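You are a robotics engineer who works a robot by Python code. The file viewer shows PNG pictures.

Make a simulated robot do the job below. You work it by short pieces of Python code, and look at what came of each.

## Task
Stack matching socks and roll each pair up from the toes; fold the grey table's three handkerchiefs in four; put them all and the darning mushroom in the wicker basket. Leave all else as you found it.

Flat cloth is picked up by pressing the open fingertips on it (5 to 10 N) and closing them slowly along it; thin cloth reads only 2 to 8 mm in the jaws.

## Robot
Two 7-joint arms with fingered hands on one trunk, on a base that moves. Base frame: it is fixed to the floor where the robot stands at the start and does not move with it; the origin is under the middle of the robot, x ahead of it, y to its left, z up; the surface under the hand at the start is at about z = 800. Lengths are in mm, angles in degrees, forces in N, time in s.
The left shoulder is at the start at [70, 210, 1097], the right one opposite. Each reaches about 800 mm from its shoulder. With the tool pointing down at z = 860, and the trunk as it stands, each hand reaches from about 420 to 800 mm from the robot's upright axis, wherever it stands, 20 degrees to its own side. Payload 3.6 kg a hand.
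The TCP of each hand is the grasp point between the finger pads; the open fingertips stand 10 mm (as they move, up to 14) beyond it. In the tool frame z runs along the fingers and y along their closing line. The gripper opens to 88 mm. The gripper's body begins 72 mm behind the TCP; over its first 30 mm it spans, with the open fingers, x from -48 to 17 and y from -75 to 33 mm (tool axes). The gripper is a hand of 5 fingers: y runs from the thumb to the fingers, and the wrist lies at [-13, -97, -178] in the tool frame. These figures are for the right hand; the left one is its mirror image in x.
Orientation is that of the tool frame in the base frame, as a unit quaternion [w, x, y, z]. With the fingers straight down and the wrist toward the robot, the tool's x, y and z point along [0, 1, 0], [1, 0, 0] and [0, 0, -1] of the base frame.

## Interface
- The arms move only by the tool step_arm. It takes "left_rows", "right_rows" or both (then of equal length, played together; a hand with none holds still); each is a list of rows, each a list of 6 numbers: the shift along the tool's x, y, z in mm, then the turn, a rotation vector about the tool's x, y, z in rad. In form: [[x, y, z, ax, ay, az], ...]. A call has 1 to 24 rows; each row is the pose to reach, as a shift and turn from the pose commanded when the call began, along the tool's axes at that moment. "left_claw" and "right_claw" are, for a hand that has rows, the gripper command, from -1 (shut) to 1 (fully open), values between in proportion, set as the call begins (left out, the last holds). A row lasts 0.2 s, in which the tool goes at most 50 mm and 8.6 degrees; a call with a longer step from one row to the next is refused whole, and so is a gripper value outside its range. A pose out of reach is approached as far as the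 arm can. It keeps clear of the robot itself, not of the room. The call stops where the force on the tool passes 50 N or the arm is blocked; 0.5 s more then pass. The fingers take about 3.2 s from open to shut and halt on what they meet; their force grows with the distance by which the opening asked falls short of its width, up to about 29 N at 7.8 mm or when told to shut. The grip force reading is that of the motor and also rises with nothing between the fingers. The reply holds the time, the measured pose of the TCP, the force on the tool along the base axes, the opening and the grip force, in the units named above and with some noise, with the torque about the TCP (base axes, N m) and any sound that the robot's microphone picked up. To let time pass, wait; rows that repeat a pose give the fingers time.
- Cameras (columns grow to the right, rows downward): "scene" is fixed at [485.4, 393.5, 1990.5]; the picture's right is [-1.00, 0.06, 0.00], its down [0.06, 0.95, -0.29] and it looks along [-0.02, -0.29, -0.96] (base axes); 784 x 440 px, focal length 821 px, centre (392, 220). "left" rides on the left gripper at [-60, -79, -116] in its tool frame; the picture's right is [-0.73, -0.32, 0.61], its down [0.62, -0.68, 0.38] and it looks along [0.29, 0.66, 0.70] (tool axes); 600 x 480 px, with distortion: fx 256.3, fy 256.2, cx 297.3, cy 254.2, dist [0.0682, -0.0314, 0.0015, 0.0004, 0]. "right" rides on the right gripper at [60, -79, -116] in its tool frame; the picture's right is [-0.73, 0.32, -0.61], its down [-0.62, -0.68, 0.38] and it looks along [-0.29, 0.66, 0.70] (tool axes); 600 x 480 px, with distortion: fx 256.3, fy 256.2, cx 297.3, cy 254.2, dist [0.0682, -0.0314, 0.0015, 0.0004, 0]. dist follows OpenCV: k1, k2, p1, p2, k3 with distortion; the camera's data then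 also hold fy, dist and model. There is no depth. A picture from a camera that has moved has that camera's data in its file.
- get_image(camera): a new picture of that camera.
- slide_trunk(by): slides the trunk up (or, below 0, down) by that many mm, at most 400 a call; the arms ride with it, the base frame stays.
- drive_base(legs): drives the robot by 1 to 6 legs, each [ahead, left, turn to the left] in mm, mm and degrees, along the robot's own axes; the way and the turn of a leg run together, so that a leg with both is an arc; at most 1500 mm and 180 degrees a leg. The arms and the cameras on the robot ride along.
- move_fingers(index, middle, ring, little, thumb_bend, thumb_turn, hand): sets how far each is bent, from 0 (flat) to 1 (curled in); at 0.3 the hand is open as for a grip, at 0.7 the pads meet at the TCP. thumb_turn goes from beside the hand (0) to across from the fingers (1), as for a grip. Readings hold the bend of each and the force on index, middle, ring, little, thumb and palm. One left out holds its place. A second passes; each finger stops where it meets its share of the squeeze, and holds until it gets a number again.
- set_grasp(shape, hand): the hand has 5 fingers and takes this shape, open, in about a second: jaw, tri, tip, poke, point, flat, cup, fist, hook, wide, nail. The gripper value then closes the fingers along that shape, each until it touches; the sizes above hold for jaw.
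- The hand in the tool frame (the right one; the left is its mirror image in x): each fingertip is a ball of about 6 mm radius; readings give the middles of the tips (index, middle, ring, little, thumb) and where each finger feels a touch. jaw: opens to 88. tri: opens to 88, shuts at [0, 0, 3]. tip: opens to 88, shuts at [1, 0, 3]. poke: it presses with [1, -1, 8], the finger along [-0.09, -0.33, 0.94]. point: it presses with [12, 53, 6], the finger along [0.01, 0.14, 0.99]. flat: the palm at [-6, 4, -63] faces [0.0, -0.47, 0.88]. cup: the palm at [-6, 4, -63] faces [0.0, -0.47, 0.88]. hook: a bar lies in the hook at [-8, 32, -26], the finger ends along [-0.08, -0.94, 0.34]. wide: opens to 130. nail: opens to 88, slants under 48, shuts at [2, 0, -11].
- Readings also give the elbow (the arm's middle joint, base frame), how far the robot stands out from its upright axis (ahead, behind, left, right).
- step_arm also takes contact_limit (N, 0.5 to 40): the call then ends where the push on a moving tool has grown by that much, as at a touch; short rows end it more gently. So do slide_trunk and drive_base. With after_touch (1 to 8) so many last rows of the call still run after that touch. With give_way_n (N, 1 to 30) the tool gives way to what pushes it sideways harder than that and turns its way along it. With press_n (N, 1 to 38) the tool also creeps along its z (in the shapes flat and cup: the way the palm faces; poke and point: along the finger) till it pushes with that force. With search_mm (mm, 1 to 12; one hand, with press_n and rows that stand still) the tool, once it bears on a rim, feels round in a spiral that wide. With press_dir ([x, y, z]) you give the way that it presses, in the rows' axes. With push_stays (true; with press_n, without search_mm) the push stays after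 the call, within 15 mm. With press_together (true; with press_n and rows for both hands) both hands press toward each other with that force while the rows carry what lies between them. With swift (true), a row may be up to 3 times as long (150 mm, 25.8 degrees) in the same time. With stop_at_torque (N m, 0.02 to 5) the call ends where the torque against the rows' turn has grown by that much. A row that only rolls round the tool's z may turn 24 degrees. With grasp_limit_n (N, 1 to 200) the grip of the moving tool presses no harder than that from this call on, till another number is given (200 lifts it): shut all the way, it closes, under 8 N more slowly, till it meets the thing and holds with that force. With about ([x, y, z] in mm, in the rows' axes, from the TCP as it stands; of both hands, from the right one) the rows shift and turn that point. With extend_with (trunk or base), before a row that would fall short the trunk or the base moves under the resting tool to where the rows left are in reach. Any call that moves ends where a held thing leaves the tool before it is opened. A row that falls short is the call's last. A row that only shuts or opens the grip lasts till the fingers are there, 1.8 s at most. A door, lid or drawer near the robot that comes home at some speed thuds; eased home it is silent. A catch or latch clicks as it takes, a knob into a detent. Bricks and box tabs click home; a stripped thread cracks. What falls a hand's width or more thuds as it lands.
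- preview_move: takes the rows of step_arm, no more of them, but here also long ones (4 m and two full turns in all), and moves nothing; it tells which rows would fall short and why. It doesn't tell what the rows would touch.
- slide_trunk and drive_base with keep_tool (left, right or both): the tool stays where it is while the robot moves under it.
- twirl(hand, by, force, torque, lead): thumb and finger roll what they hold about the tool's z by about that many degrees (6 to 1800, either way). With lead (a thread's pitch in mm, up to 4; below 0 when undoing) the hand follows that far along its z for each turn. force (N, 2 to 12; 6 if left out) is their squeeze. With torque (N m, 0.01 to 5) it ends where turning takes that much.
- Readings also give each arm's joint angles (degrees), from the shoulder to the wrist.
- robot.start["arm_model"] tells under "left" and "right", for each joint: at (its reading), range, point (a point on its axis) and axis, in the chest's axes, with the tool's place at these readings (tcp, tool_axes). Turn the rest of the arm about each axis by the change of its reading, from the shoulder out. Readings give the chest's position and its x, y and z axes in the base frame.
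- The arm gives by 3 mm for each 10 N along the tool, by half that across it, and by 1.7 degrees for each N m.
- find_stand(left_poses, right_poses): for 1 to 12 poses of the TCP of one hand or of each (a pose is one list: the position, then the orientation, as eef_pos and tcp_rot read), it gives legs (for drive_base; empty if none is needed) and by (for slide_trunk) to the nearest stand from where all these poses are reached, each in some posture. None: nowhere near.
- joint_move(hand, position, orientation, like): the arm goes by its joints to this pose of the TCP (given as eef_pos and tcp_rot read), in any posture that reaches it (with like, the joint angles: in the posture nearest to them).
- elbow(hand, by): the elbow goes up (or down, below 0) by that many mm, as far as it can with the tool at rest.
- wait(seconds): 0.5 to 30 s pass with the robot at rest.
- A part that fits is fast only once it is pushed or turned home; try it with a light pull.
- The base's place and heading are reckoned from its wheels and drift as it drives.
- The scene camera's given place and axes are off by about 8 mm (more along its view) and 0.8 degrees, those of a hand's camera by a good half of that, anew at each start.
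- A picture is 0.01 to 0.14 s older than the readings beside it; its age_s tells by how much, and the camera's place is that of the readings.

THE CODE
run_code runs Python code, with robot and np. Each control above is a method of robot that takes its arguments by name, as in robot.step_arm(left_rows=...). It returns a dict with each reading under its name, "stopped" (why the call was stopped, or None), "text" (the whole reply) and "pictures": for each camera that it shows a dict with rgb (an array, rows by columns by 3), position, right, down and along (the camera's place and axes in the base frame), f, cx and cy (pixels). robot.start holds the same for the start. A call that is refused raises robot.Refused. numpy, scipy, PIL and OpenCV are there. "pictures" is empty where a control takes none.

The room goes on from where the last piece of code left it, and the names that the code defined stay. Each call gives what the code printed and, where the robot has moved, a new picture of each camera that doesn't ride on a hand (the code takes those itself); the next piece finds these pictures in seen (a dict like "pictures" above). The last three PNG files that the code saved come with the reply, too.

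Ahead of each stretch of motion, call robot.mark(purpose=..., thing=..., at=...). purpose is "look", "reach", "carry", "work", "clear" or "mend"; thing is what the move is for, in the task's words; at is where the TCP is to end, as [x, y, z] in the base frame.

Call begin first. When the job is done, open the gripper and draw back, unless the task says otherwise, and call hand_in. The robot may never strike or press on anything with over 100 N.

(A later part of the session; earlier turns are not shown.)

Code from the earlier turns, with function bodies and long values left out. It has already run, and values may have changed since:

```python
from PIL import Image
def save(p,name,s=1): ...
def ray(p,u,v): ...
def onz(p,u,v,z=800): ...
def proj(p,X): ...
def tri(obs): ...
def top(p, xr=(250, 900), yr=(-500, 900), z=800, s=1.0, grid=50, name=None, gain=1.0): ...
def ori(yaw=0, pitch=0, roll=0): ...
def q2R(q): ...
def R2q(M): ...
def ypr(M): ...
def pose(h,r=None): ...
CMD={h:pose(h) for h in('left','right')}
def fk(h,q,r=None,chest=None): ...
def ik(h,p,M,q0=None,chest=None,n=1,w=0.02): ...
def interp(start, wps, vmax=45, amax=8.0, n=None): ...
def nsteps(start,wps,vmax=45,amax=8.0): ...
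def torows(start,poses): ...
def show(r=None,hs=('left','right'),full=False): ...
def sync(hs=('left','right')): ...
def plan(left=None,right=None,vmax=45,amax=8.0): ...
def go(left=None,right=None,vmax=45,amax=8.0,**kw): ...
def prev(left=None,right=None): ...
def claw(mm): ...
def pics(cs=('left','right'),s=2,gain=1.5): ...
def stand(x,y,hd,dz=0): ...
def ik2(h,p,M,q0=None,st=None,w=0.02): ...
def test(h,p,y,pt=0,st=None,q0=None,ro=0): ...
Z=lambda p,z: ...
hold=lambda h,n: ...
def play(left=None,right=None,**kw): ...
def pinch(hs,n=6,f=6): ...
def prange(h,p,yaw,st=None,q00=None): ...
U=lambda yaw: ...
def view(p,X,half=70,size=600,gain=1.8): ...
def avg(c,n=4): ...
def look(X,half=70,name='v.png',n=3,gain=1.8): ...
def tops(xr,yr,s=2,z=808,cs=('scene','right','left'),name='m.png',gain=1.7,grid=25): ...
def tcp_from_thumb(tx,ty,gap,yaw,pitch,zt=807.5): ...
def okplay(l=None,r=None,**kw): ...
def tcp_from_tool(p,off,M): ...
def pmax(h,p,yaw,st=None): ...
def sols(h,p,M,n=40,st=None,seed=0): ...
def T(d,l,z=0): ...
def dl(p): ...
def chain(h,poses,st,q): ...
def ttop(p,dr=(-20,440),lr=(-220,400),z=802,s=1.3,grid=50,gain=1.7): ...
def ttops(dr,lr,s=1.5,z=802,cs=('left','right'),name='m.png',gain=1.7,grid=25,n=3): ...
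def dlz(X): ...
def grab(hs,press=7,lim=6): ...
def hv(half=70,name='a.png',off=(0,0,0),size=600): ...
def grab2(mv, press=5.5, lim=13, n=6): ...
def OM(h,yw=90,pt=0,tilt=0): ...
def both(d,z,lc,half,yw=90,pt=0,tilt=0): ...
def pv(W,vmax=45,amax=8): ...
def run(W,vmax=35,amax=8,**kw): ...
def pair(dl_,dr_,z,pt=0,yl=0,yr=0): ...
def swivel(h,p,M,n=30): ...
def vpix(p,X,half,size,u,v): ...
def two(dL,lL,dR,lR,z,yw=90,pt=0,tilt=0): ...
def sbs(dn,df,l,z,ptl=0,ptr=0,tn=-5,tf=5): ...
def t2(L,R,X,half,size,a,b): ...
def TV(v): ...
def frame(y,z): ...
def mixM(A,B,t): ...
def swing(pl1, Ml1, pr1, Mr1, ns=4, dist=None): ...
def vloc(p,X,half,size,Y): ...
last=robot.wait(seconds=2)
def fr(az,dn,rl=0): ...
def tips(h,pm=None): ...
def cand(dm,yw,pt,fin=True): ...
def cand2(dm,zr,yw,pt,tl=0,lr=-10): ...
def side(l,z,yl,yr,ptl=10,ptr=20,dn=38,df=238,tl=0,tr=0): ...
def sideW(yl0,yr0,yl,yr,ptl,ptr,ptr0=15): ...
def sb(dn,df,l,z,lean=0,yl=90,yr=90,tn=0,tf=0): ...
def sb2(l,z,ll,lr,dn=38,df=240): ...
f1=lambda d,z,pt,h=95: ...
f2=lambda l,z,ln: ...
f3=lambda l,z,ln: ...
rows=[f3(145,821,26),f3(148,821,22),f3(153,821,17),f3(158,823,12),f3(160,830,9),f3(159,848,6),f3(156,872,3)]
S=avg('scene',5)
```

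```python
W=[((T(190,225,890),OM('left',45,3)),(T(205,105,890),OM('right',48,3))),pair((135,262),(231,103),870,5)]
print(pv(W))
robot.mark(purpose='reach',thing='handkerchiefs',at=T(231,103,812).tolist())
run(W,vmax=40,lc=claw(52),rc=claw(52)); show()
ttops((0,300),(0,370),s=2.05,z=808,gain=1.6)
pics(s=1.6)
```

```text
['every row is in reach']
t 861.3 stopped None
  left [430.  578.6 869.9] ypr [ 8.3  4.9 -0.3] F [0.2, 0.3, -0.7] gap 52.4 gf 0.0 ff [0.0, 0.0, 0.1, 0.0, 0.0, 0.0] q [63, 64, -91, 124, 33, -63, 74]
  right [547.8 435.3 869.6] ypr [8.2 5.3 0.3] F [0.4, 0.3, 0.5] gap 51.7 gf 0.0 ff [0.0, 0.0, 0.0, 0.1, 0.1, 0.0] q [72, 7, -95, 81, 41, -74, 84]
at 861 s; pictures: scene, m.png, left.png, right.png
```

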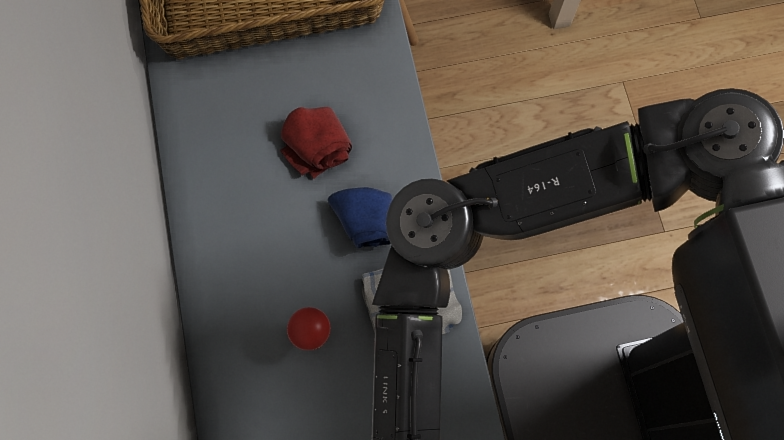

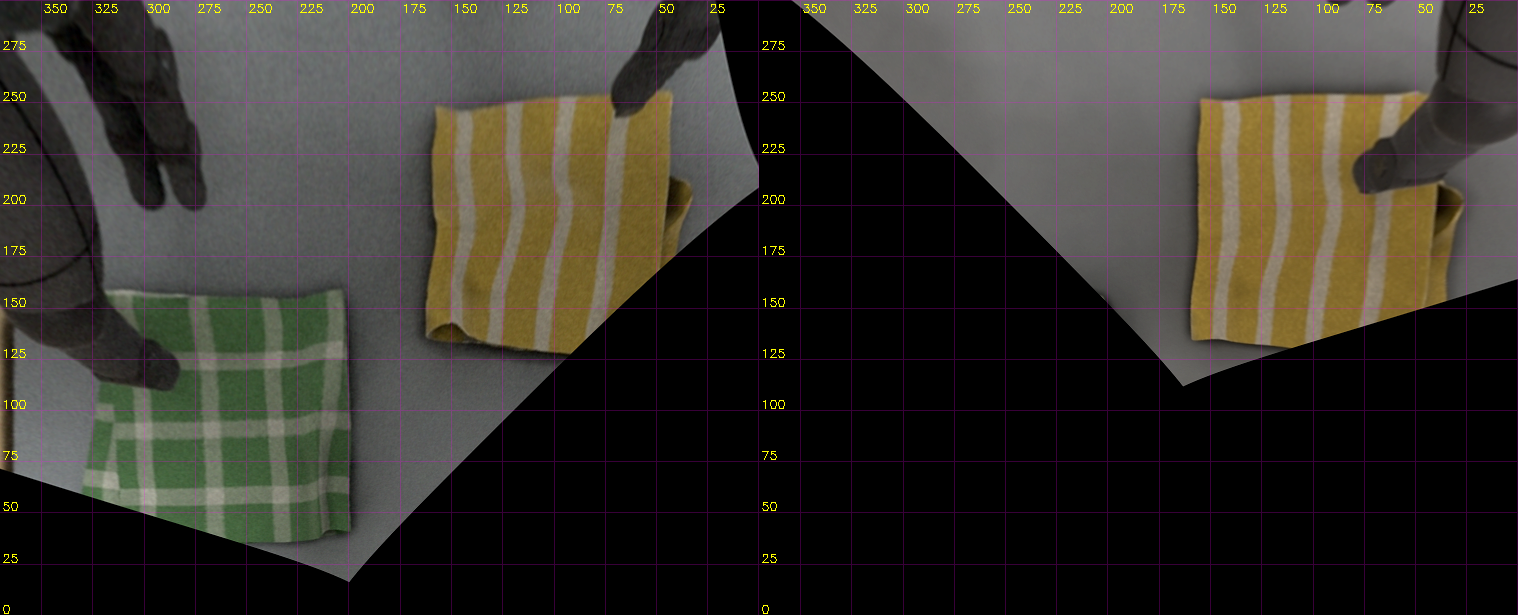

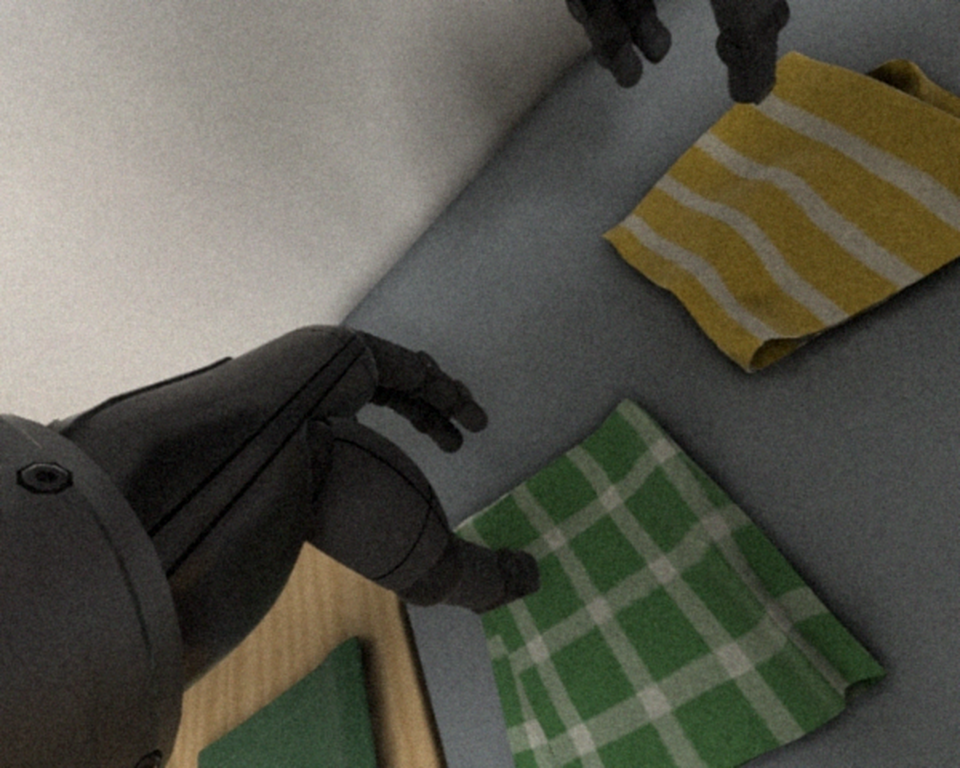

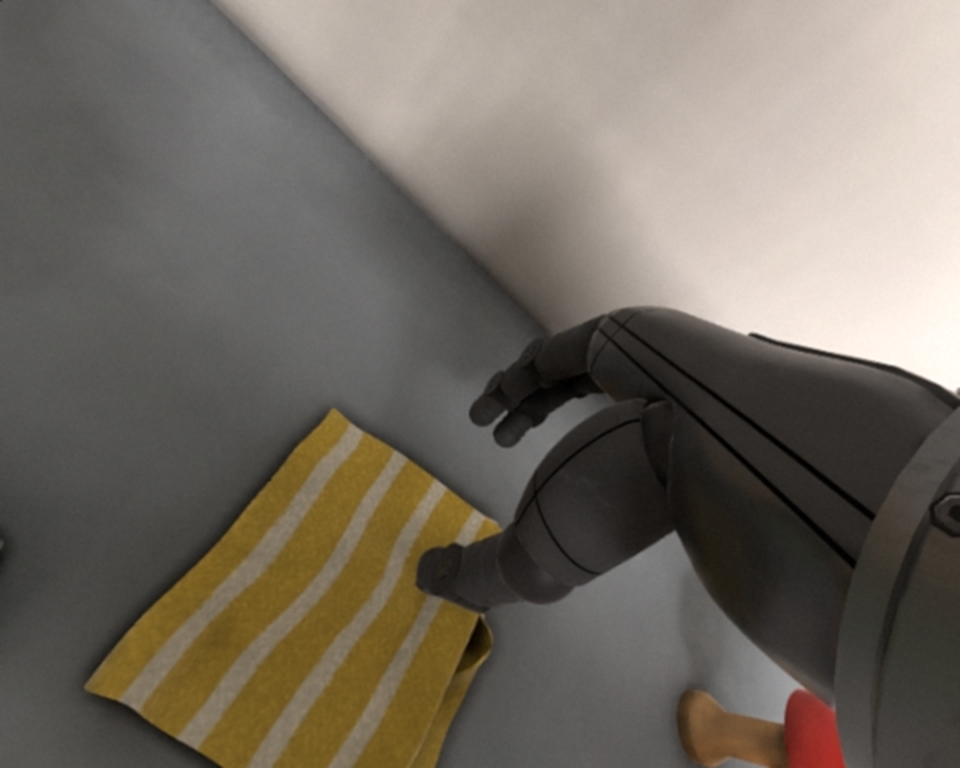

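```python
run([pair((129,265),(224,104),840,5),pair((129,265),(224,104),815,5)],vmax=25)
grab2({'left':(0,0,0),'right':(0,0,0)},press=7,lim=13,n=6)
show(full=True)
robot.mark(purpose='carry',thing='handkerchiefs',at=T(200,100,1040).tolist())
run([pair((129,265),(224,104),828,5),pair((120,265),(214,104),868,5)],vmax=20,grasp_limit_n=10); show()
hv(95,off=tuple(TV((-25,0,-30))),size=720)
```

```text
[('left', 811.6, 9.0), ('right', 812.2, 5.4)]
t 869.3 stopped None
  left [424.  581.8 809.8] ypr [ 8.4  4.8 -0.1] F [-0.9, 1.1, 6.7] gap 2.3 gf 13.5 ff [2.5, 0.0, 0.0, 0.0, 0.0, 0.0] q [57, 61, -95, 117, 24, -57, 79]
    tips [[-7.5, 18.6, 1.1], [8.1, -4.1, 1.9], [21.0, -4.0, -54.6], [30.5, -5.3, -59.0], [-7.1, 5.3, -0.4]] bend [0.6, 0.73, 1.0, 1.0, 0.73, 1.0] elbow [165.0, 782.0, 1119.0]
  right [541.5 434.9 811.2] ypr [ 8.4  4.8 -0.2] F [0.9, -0.2, 6.5] gap 3.4 gf 13.1 ff [0.0, 3.1, 0.1, 0.0, 0.0, 0.1] q [66, 5, -98, 74, 35, -69, 85]
    tips [[7.0, 17.8, 2.3], [-5.5, 0.8, 3.6], [-20.8, -3.7, -54.9], [-30.6, -3.7, -59.6], [6.5, -1.8, 2.9]] bend [0.6, 0.71, 1.0, 1.0, 0.71, 0.99] elbow [399.0, 138.0, 1085.0]
t 870.9 stopped None
  left [415.2 579.6 868.7] ypr [8.4 5.5 0.1] F [-0.1, 0.7, -0.7] gap 2.3 gf 10.4 ff [0.0, 0.1, 0.1, 0.0, 0.0, 0.0] q [62, 66, -92, 126, 32, -64, 75]
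  right [531.3 434.5 868.7] ypr [ 8.4  5.  -0.2] F [0.2, 0.2, -0.2] gap 3.0 gf 9.9 ff [0.1, 0.0, 0.0, 0.1, 0.0, 0.0] q [75, 7, -101, 85, 43, -74, 90]
at 871 s; pictures: scene, a.png
```

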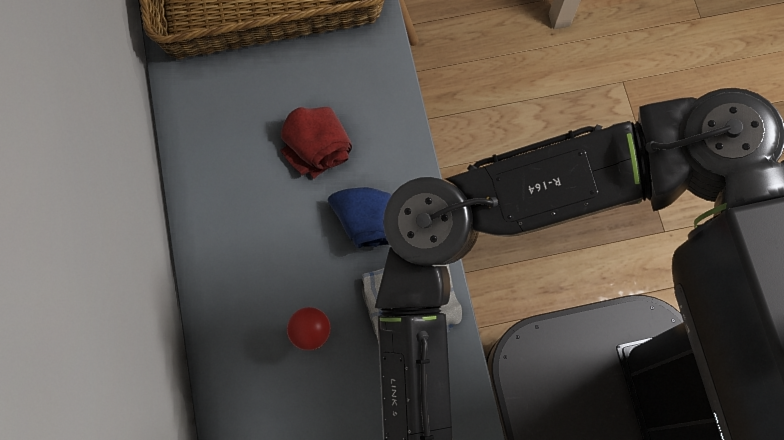

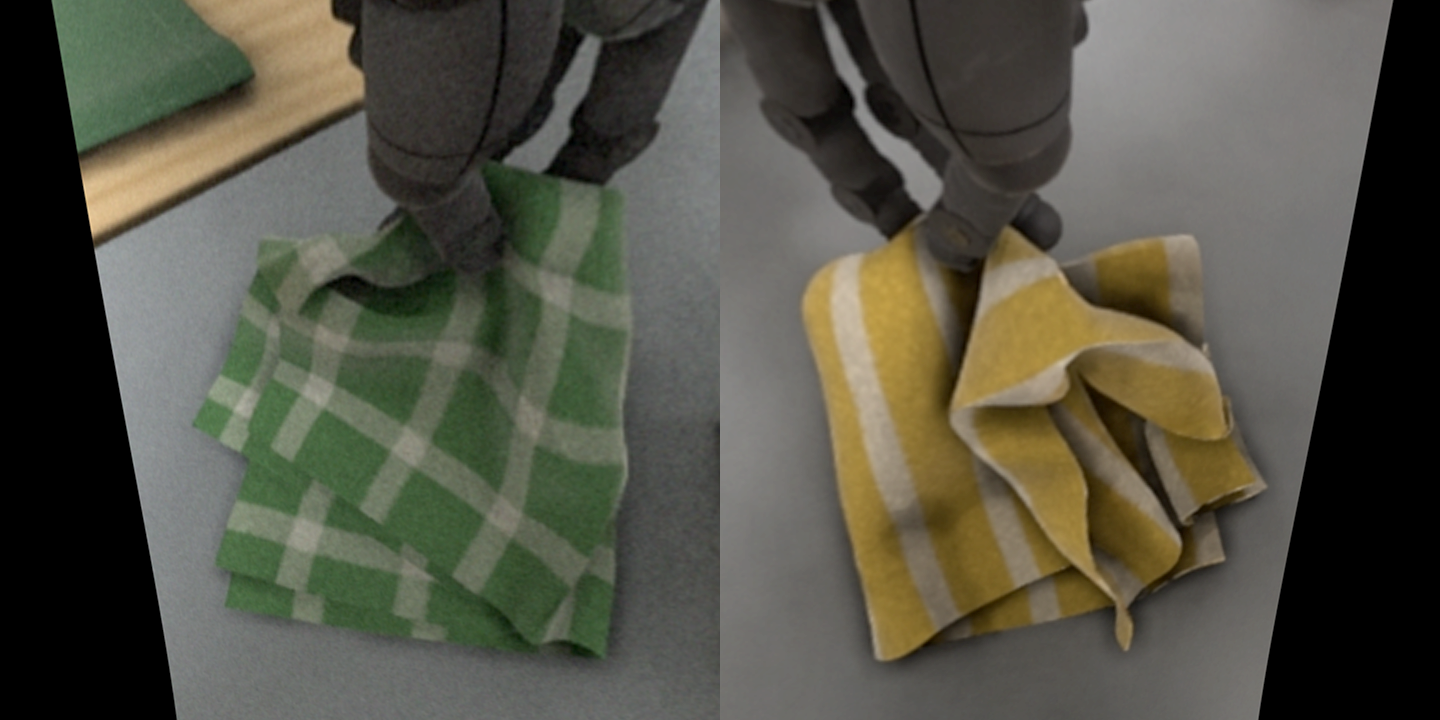

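```python
show(full=True)
L=avg('left',6);R=avg('right',6)
X=T(200,104,835)
Image.fromarray(np.hstack([view(L,X,85,760,2.0),view(R,X,85,760,1.6)])).save('v.png')
X=T(110,265,835)
Image.fromarray(np.hstack([view(L,X,85,760,2.0),view(R,X,85,760,1.6)])).save('m.png')
```

```text
t 870.9 stopped None
  left [415.2 579.6 868.7] ypr [8.4 5.5 0.1] F [-0.1, 0.7, -0.7] gap 2.3 gf 10.4 ff [0.0, 0.1, 0.1, 0.0, 0.0, 0.0] q [62, 66, -92, 126, 32, -64, 75]
    tips [[-6.7, 19.3, 3.1], [9.0, -7.4, 1.2], [21.0, -4.0, -54.6], [30.5, -5.3, -59.0], [-5.2, 6.3, -0.9]] bend [0.59, 0.74, 1.0, 1.0, 0.71, 1.0] elbow [152.9, 793.0, 1144.0]
  right [531.3 434.5 868.7] ypr [ 8.4  5.  -0.2] F [0.2, 0.2, -0.2] gap 3.0 gf 9.9 ff [0.1, 0.0, 0.0, 0.1, 0.0, 0.0] q [75, 7, -101, 85, 43, -74, 90]
    tips [[6.8, 19.3, 2.8], [-7.5, -7.4, 0.0], [-20.8, -3.6, -54.9], [-30.6, -3.7, -59.6], [4.0, 6.2, -0.8]] bend [0.58, 0.75, 1.0, 1.0, 0.73, 1.0] elbow [418.0, 128.0, 1130.0]
code21:6: RuntimeWarning: overflow encountered in cast
  uv=proj(p,np.array(X,float)+A[...,None]*r+B[...,None]*dn).astype(np.float32)
at 871 s; pictures: v.png, m.png
```

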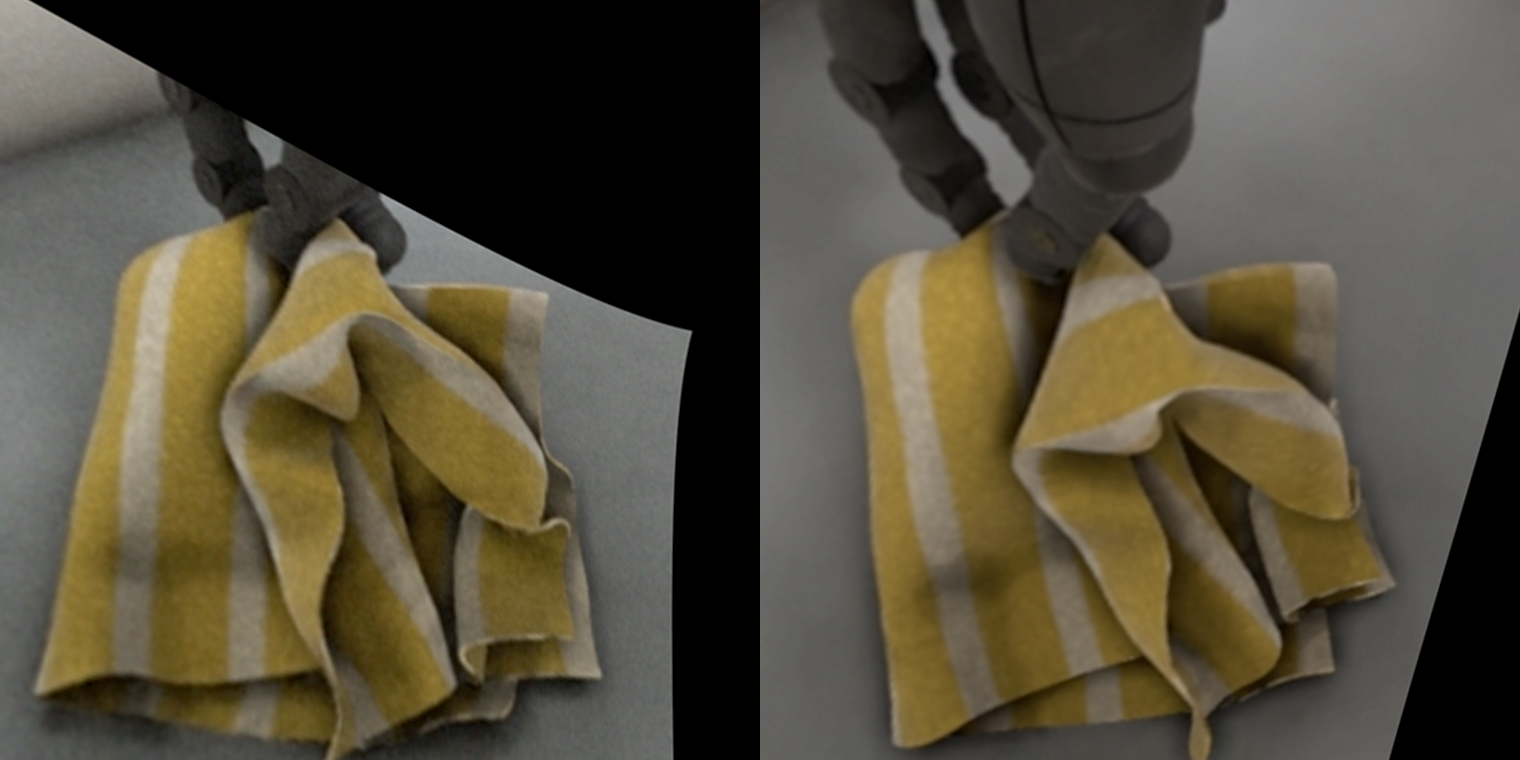

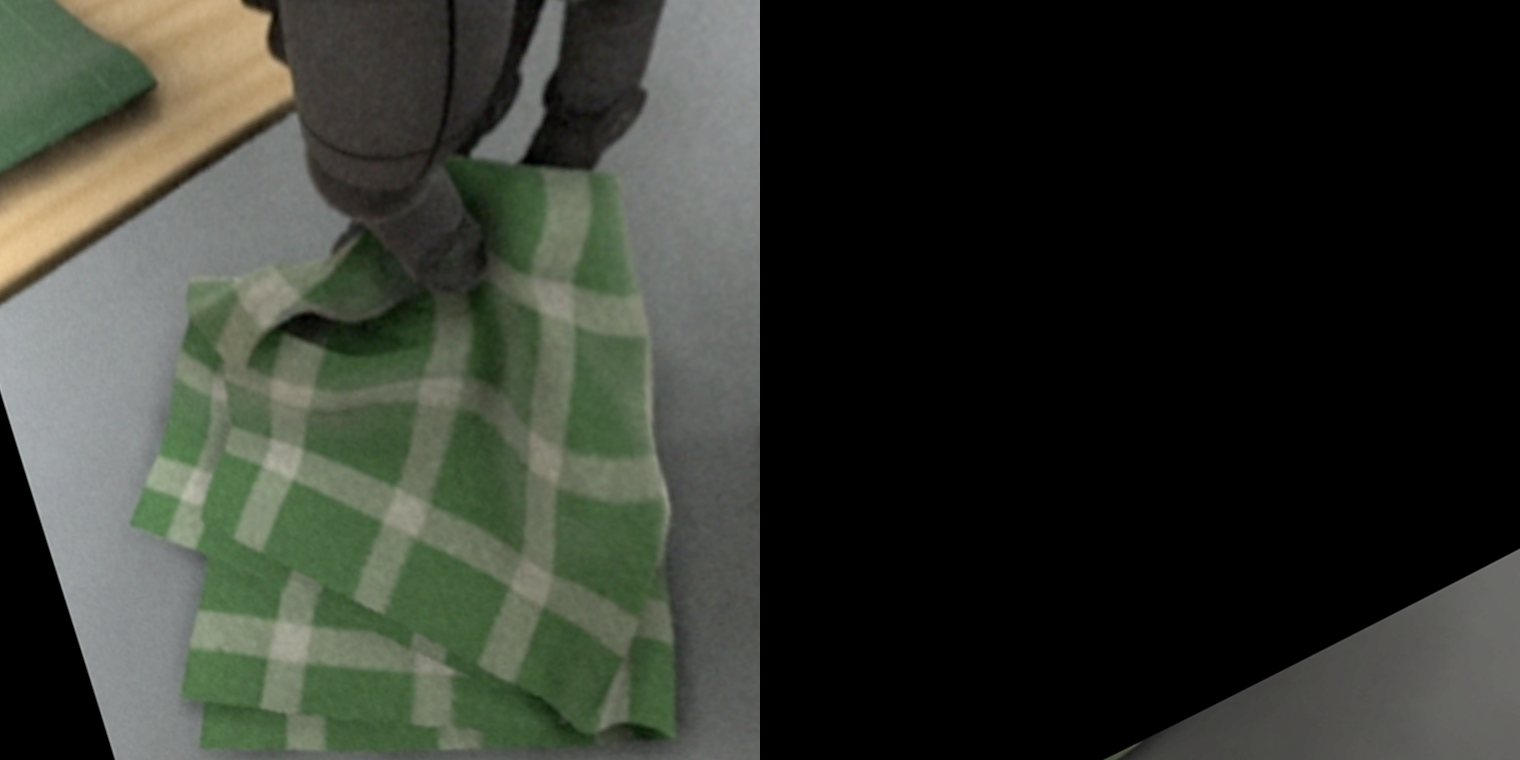

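```python
X=T(200,104,835)
for n_,a,b in [('low far right',(547,292),(572,263)),('low near right',(600,678),(573,670)),('top near left',(35,693),(135,745)),('top far left',(135,262),(100,285)),('L2 corner',(572,637),(633,586)),('top far right',(535,528),(585,518)),('ridge',(232,390),(255,452))]:
    print(n_,t2(L,R,X,85,760,a,b))
X=T(110,265,835)
for n_,uv in [('far left',(188,280)),('left',(133,522)),('near left',(183,697)),('near left2',(200,745)),('near right',(675,737)),('far right',(615,175))]:
    print(n_,[dlz(onz(L,*vpix(L,X,85,760,*uv),z)) for z in (804,830,860)])
```

```text
low far right (array([180.8,  70.9, 859.4]), [3.3, 3.3])
low near right (array([126. , 114. , 817.2]), [7.7, 7.7])
top near left (array([191. , 194.4, 801.9]), [0.6, 0.6])
top far left (array([260.5, 132.9, 843.6]), [1.1, 1.1])
L2 corner (array([131.9, 101.3, 817.6]), [3.4, 3.4])
top far right (array([147.9, 100.7, 833.3]), [1.9, 1.9])
ridge (array([203.7, 137.5, 846.3]), [0.6, 0.6])
far left [array([103.8, 338.1, 804. ]), array([ 96.8, 319.8, 830. ]), array([ 88.7, 298.6, 860. ])]
left [array([ 50.3, 290. , 804. ]), array([ 50.7, 278.3, 830. ]), array([ 51.1, 264.8, 860. ])]
near left [array([ 34.9, 249.4, 804. ]), array([ 37.4, 243.3, 830. ]), array([ 40.3, 236.3, 860. ])]
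near left2 [array([ 31.7, 239.1, 804. ]), array([ 34.6, 234.5, 830. ]), array([ 38. , 229.1, 860. ])]
near right [array([107. , 169.2, 804. ]), array([ 99.6, 174.2, 830. ]), array([ 90.9, 180. , 860. ])]
far right [array([223.6, 278.1, 804. ]), array([200., 268., 830.]), array([172.8, 256.4, 860. ])]
at 871 s; pictures: none, as the robot has not moved
```

```python
run([pair((110,262),(195,100),915,5),pair((110,255),(190,90),965,5)],vmax=25); show(full=True)
L=avg('left',6);R=avg('right',6)
X=T(190,90,915)
Image.fromarray(np.hstack([view(L,X,85,760,2.0),view(R,X,85,760,1.6)])).save('v.png')
X=T(110,255,915)
Image.fromarray(np.hstack([view(L,X,85,760,2.0)])).save('m.png')
```

```text
t 873.0 stopped None
  left [406.  568.6 965.2] ypr [ 8.4  5.  -0.1] F [-0.2, 0.6, -0.7] gap 2.3 gf 10.2 ff [0.0, 0.1, 0.0, 0.0, 0.0, 0.1] q [72, 70, -85, 137, 46, -75, 72]
    tips [[-6.7, 19.3, 3.1], [9.0, -7.4, 1.2], [21.0, -4.0, -54.6], [30.5, -5.3, -59.0], [-5.2, 6.3, -0.9]] bend [0.59, 0.74, 1.0, 1.0, 0.71, 1.0] elbow [147.0, 801.0, 1178.0]
  right [509.6 416.8 964.7] ypr [8.5 5.1 0.5] F [0.6, 0.4, 0.0] gap 1.9 gf 9.7 ff [0.0, 0.1, 0.0, 0.1, 0.1, 0.0] q [98, 10, -111, 100, 61, -71, 100]
    tips [[6.8, 19.3, 2.8], [-7.5, -7.4, 0.0], [-20.8, -3.6, -54.9], [-30.6, -3.7, -59.6], [5.8, 5.6, -1.3]] bend [0.58, 0.74, 1.0, 1.0, 0.73, 1.0] elbow [430.0, 113.0, 1250.0]
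at 874 s; pictures: scene, v.png, m.png
```

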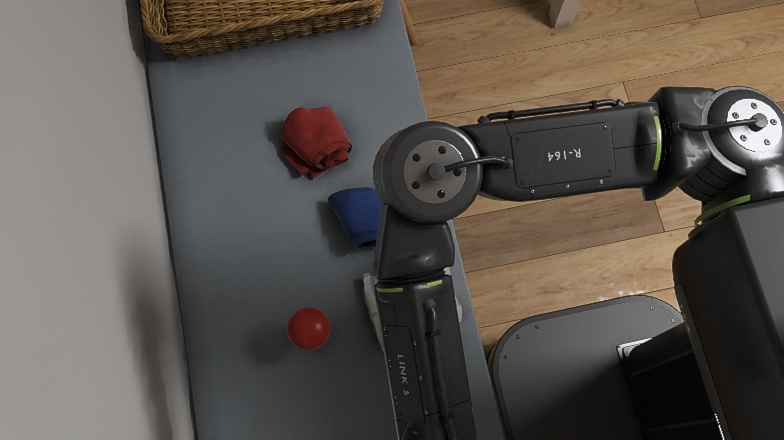

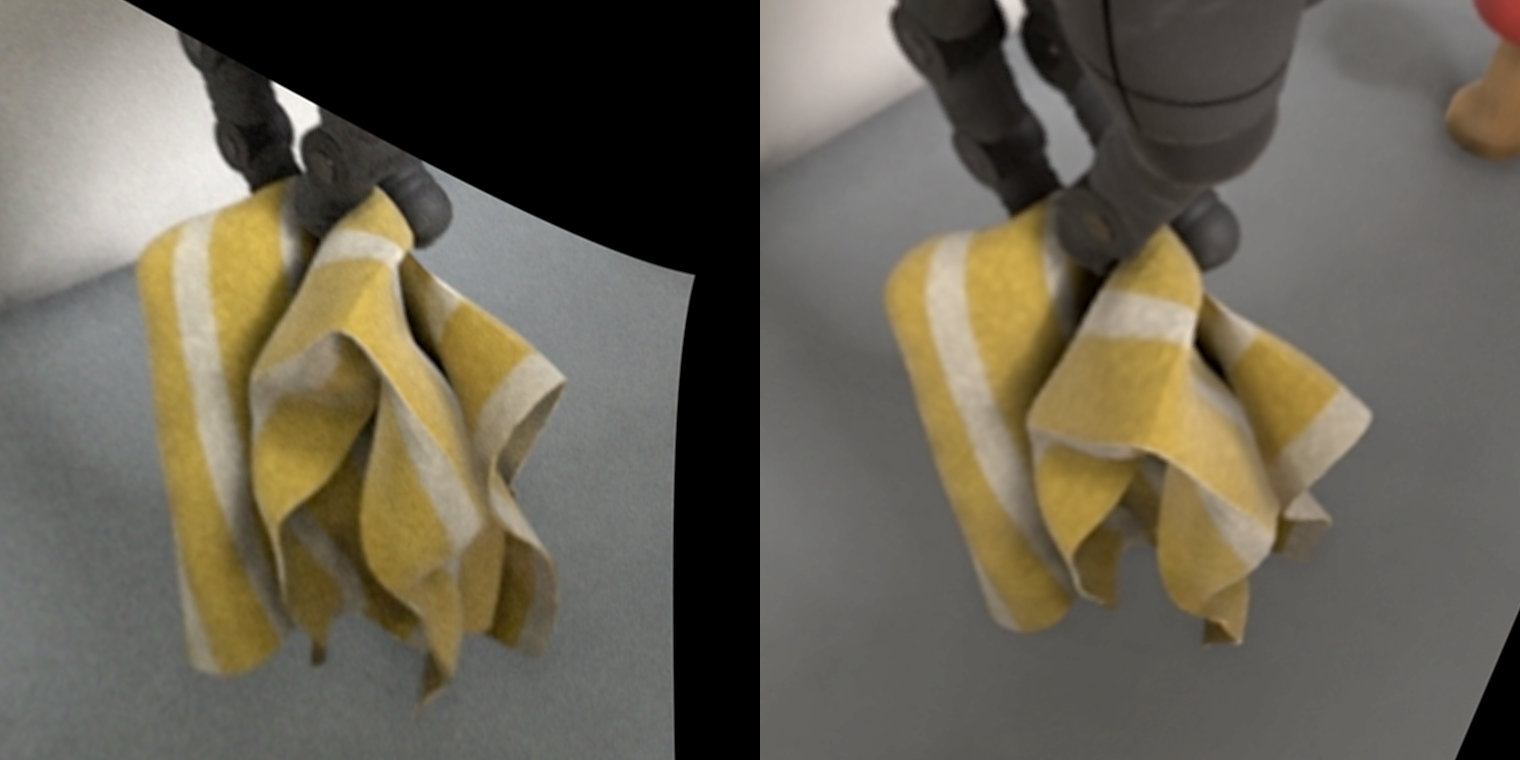

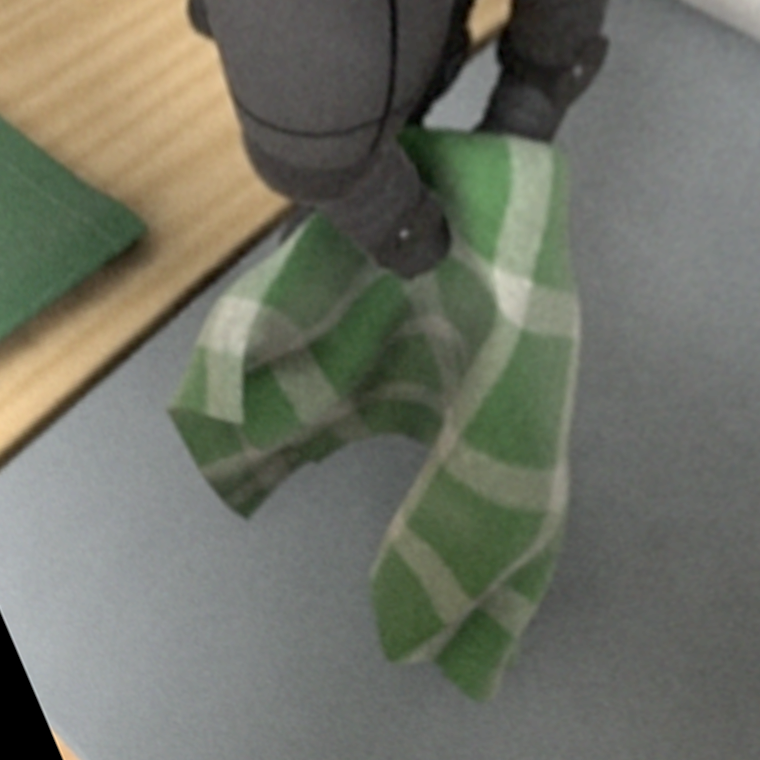

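```python
robot.mark(purpose='mend',thing='yellow handkerchief',at=T(240,60,822).tolist())
ry=lambda d,z,yw,tl,l=60:(T(d,l,z),OM('right',yw,0,tl))
wp=[ry(120,945,45,5),ry(118,915,48,10),ry(155,897,48,14),ry(195,862,48,18),ry(230,831,48,20),ry(241,822,48,20)]
r=interp(CMD['right'],wp,vmax=24)
print(len(r),prev(None,r[-24:])[:300])
okplay(None,r); show(hs=('right',))
L=avg('left',4);R=avg('right',4)
X=T(190,60,810)
Image.fromarray(np.hstack([view(L,X,95,760,2.0),view(R,X,95,760,1.6)])).save('v.png')
```

```text
16 every row is in reach
right fingertips at the last pose, as now bent (base frame): [[569.0, 414.0, 816.0], [567.0, 383.0, 822.0], [599.0, 382.0, 869.0], [607.0, 376.0, 871.0], [564.0, 402.0, 823.0]]
t 877.6 stopped None
  right [564.3 393.9 821.5] ypr [58.1 13.5 14.9] F [0.0, 0.1, 0.4] gap 1.5 gf 10.4 ff [0.1, 0.1, 0.1, 0.1, 0.0, 0.0] q [77, 11, -109, 59, 107, -41, -4]
at 878 s; pictures: scene, v.png
```

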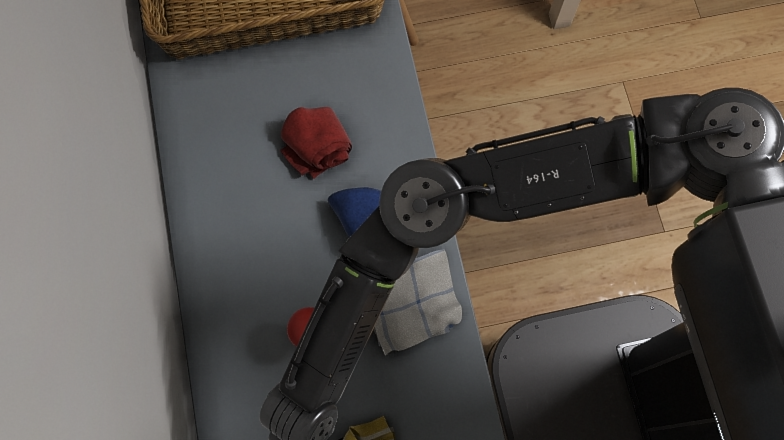

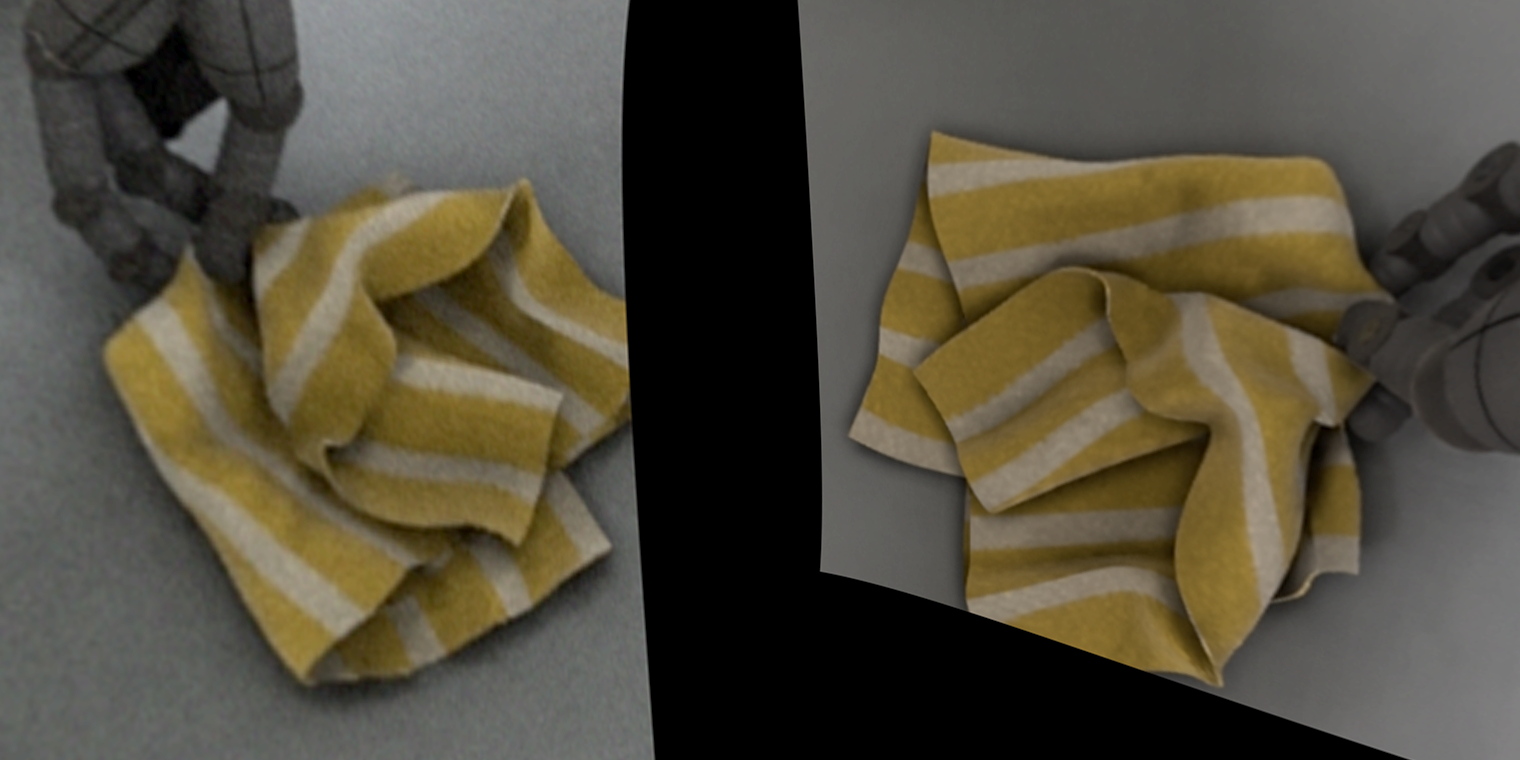

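```python
rows=[ry(241,822,48,20),ry(242,823,48,20),ry(245,825,48,19),ry(250,831,48,17),ry(252,848,48,13),ry(248,875,46,8),ry(238,900,42,3)]
okplay(None,rows,rc=claw(40)); show(hs=('right',),full=True)
L=avg('left',4);R=avg('right',4)
X=T(185,60,810)
Image.fromarray(np.hstack([view(L,X,95,760,2.0),view(R,X,95,760,1.6)])).save('v.png')
ttops((80,300),(-50,170),s=3.4,z=808,gain=1.7,n=0)
```

```text
t 879.7 stopped None
  right [562.5 393.4 900.7] ypr [50.6  2.   1.9] F [-0.2, 0.5, 0.3] gap 39.9 gf 0.0 ff [0.1, 0.0, 0.1, 0.0, 0.0, 0.1] q [95, 17, -122, 89, 69, -30, 48]
    tips [[7.0, 25.0, 3.8], [-7.0, 26.2, 2.6], [-20.9, -6.0, -45.4], [-31.3, -5.9, -52.2], [-0.6, -26.1, 2.0]] bend [0.52, 0.51, 0.95, 0.97, 0.52, 1.0] elbow [431.0, 70.0, 1227.0]
at 880 s; pictures: scene, v.png, m.png
```

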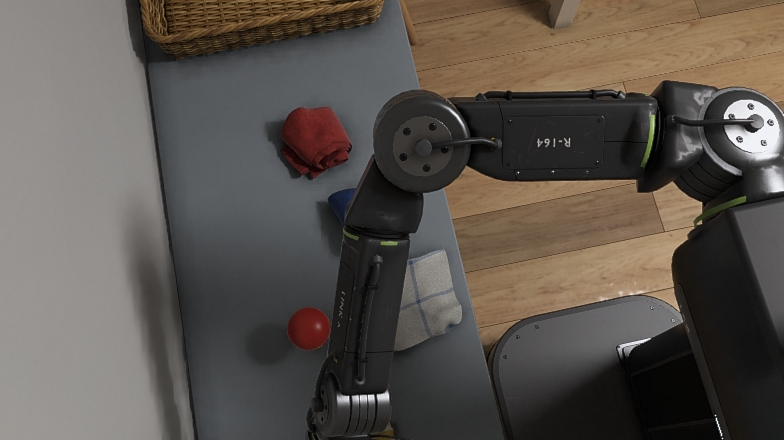

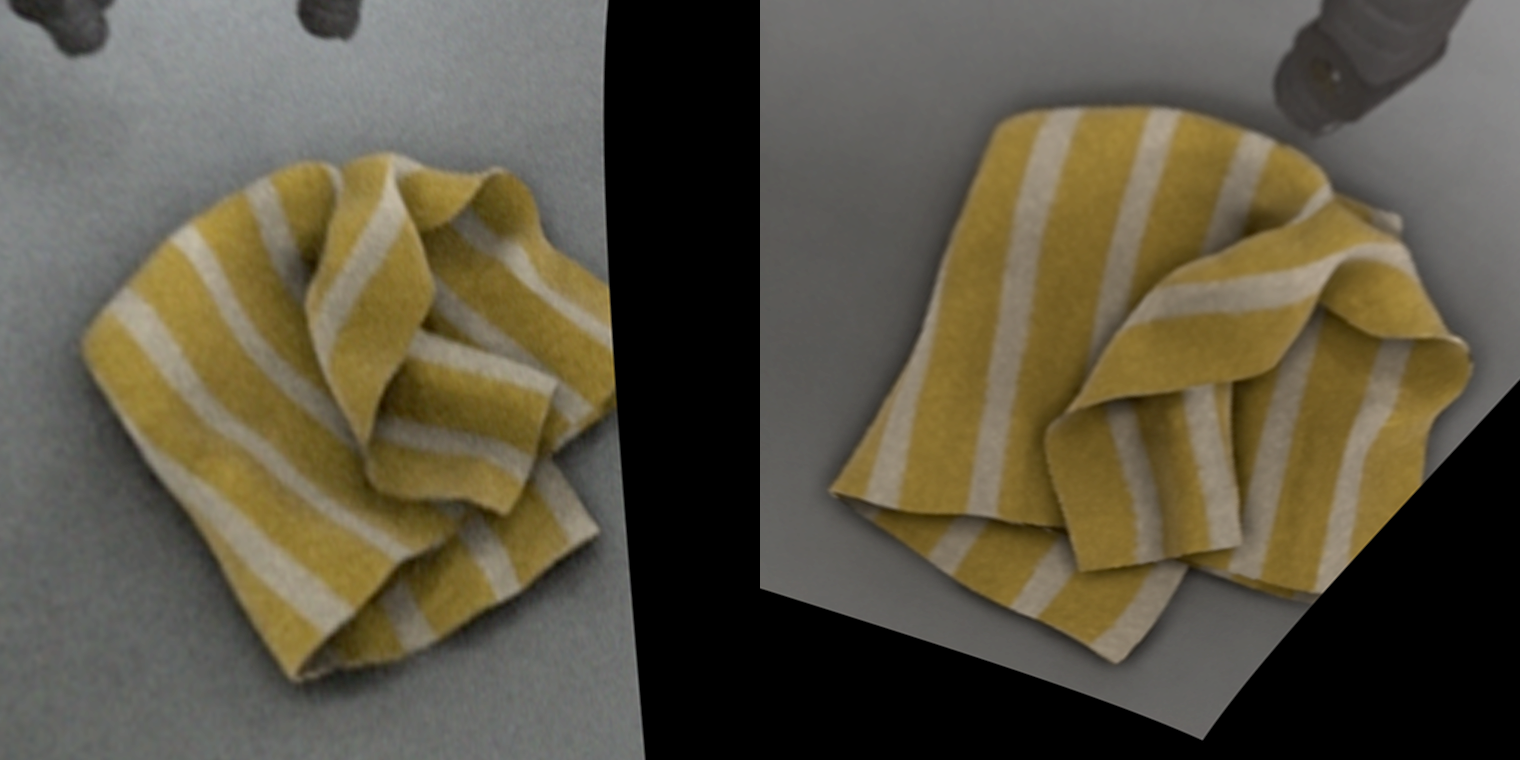

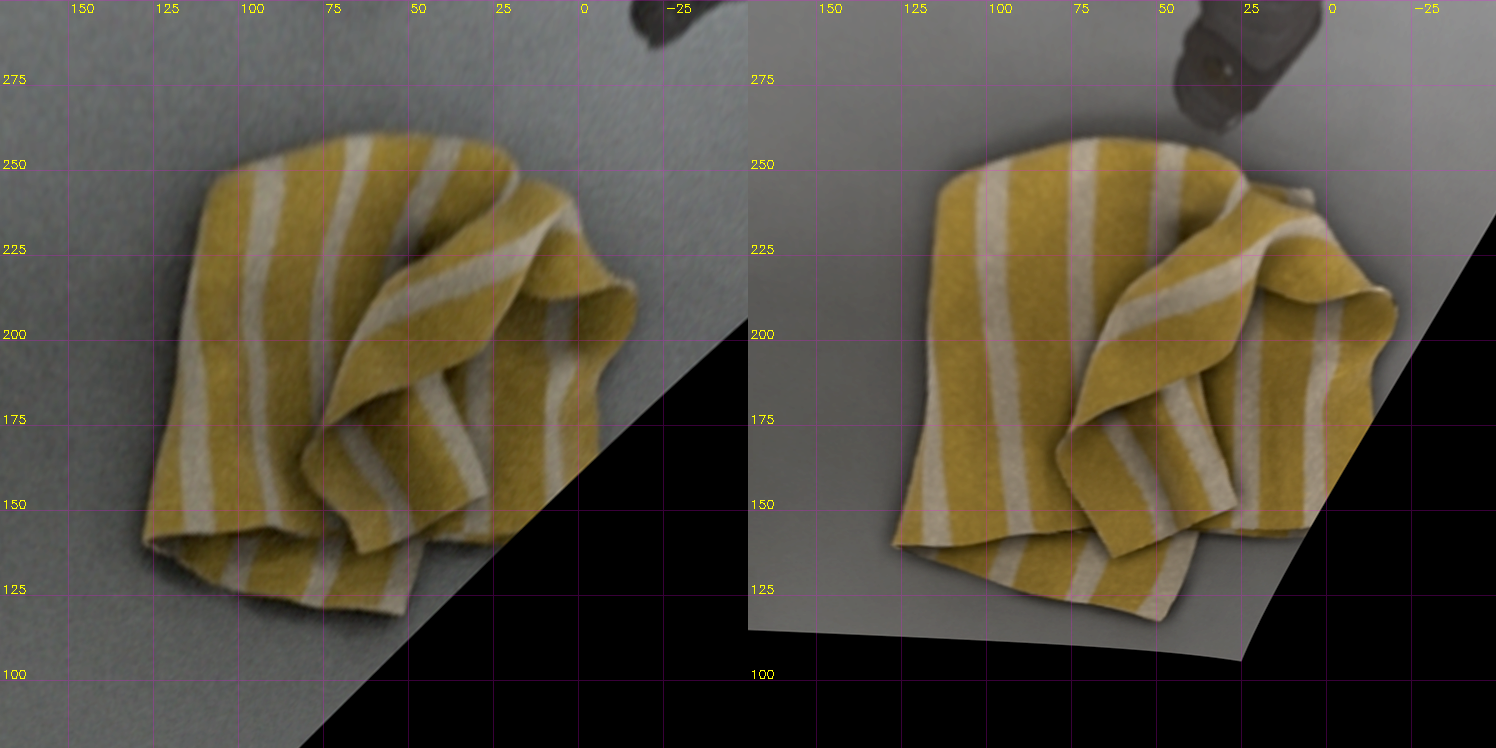

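```python
robot.mark(purpose='mend',thing='green handkerchief',at=CMD['left'][0].tolist())
last=robot.move_fingers(middle=0.58,hand='left'); show(hs=('left',),full=True)
L=avg('left',5)
X=T(110,255,915)
Image.fromarray(np.hstack([view(L,X,85,760,2.0)])).save('m.png')
```

```text
t 881.5 stopped None
  left [406.1 568.4 964.8] ypr [ 8.4  5.  -0.1] F [-0.4, 0.7, -1.0] gap 0.0 gf 0.1 ff [0.0, 0.1, 0.2, 0.0, 0.1, 0.0] q [73, 70, -86, 137, 47, -75, 72]
    tips [[-6.7, 19.3, 3.1], [9.6, -0.6, -1.5], [21.0, -4.0, -54.6], [30.5, -5.3, -59.0], [-4.0, 7.9, -1.7]] bend [0.58, 0.73, 1.0, 1.0, 0.72, 1.0] elbow [147.0, 802.0, 1177.0]
at 883 s; pictures: scene, m.png
```

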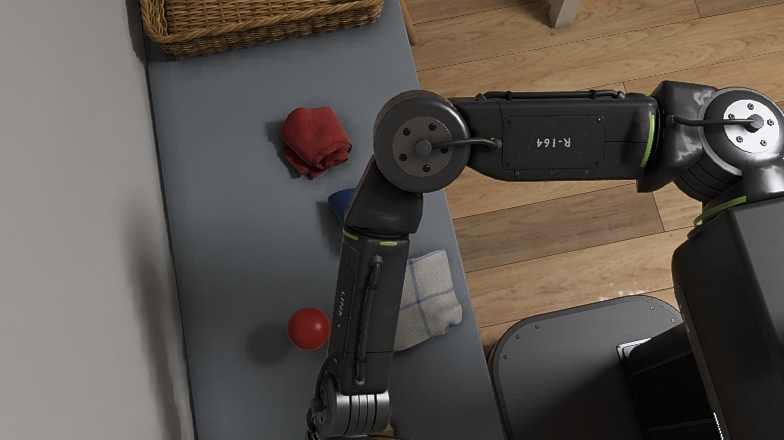

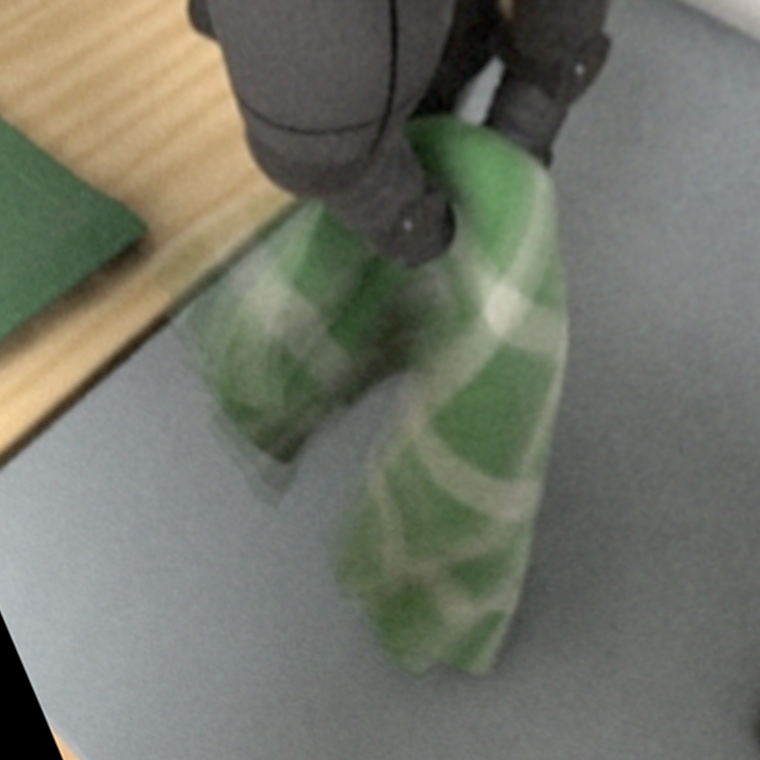

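```python
r_=robot.get_image(camera='left'); last={**last,**{k:v for k,v in r_.items() if k!='pictures'}}; show(hs=('left',),full=True)
L=avg('left',4)
X=T(110,255,900)
Image.fromarray(np.hstack([view(L,X,100,760,2.0)])).save('m.png')
```

```text
t 881.5 stopped None
  left [406.1 568.4 964.8] ypr [ 8.4  5.  -0.1] F [-0.4, 0.7, -1.0] gap 0.0 gf 0.1 ff [0.0, 0.1, 0.2, 0.0, 0.1, 0.0] q [73, 70, -86, 137, 47, -75, 72]
    tips [[-6.7, 19.3, 3.1], [9.6, -0.6, -1.5], [21.0, -4.0, -54.6], [30.5, -5.3, -59.0], [-4.0, 7.9, -1.7]] bend [0.58, 0.73, 1.0, 1.0, 0.72, 1.0] elbow [147.0, 802.0, 1177.0]
at 884 s; pictures: m.png
```

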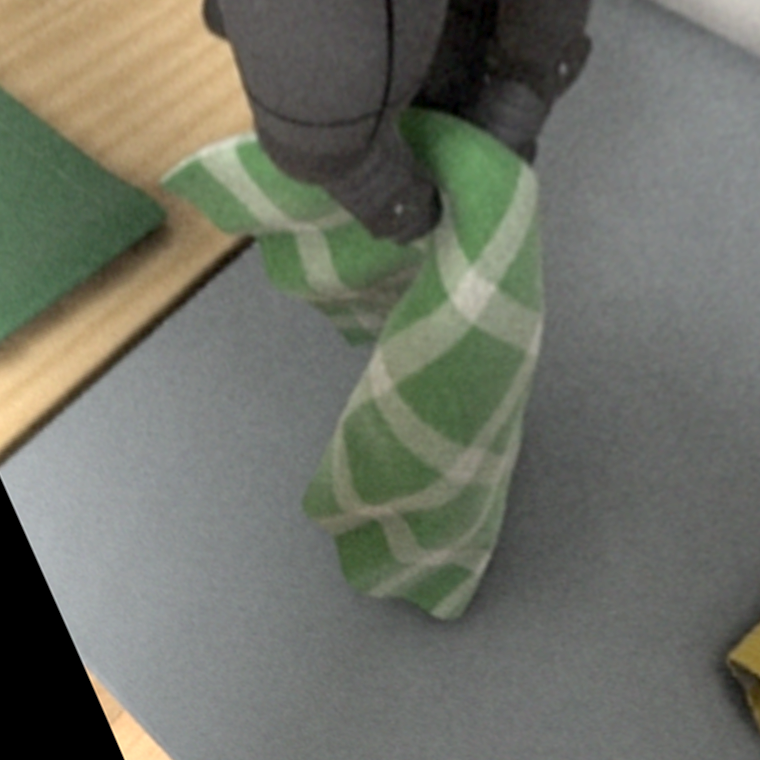

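```python
robot.mark(purpose='mend',thing='green handkerchief',at=T(200,268,822).tolist())
ly=lambda d,z,yw,tl,l=268:(T(d,l,z),OM('left',yw,0,tl))
wp=[ly(70,940,-20,6),ly(68,914,-25,12),ly(112,898,-25,16),ly(153,862,-25,20),ly(188,831,-25,22),ly(200,822,-25,22)]
l=interp(CMD['left'],wp,vmax=24)
print(len(l),prev(l[-24:],None)[:300])
okplay(l,None); show(hs=('left',),full=True)
L=avg('left',4);R=avg('right',4)
X=T(150,268,810)
Image.fromarray(np.hstack([view(L,X,95,760,2.0),view(R,X,95,760,1.6)])).save('v.png')
```

```text
13 every row is in reach
left fingertips at the last pose, as now bent (base frame): [[511.0, 599.0, 812.0], [503.0, 613.0, 813.0], [500.0, 613.0, 878.0], [496.0, 621.0, 883.0], [503.0, 598.0, 820.0]]
t 887.1 stopped None
  left [495.1 594.7 822.5] ypr [35.3 19.5  9.8] F [-0.6, -0.1, -0.4] gap 0.0 gf 0.1 ff [0.0, 0.0, 0.0, 0.1, 0.1, 0.0] q [87, 38, -121, 91, 65, -64, 88]
    tips [[-6.7, 19.3, 3.1], [9.3, 20.7, 3.8], [21.0, -4.0, -54.6], [30.5, -5.3, -59.0], [-2.4, 8.8, -1.2]] bend [0.59, 0.57, 1.0, 1.0, 0.73, 1.0] elbow [287.0, 715.0, 1186.0]
at 887 s; pictures: scene, v.png
```

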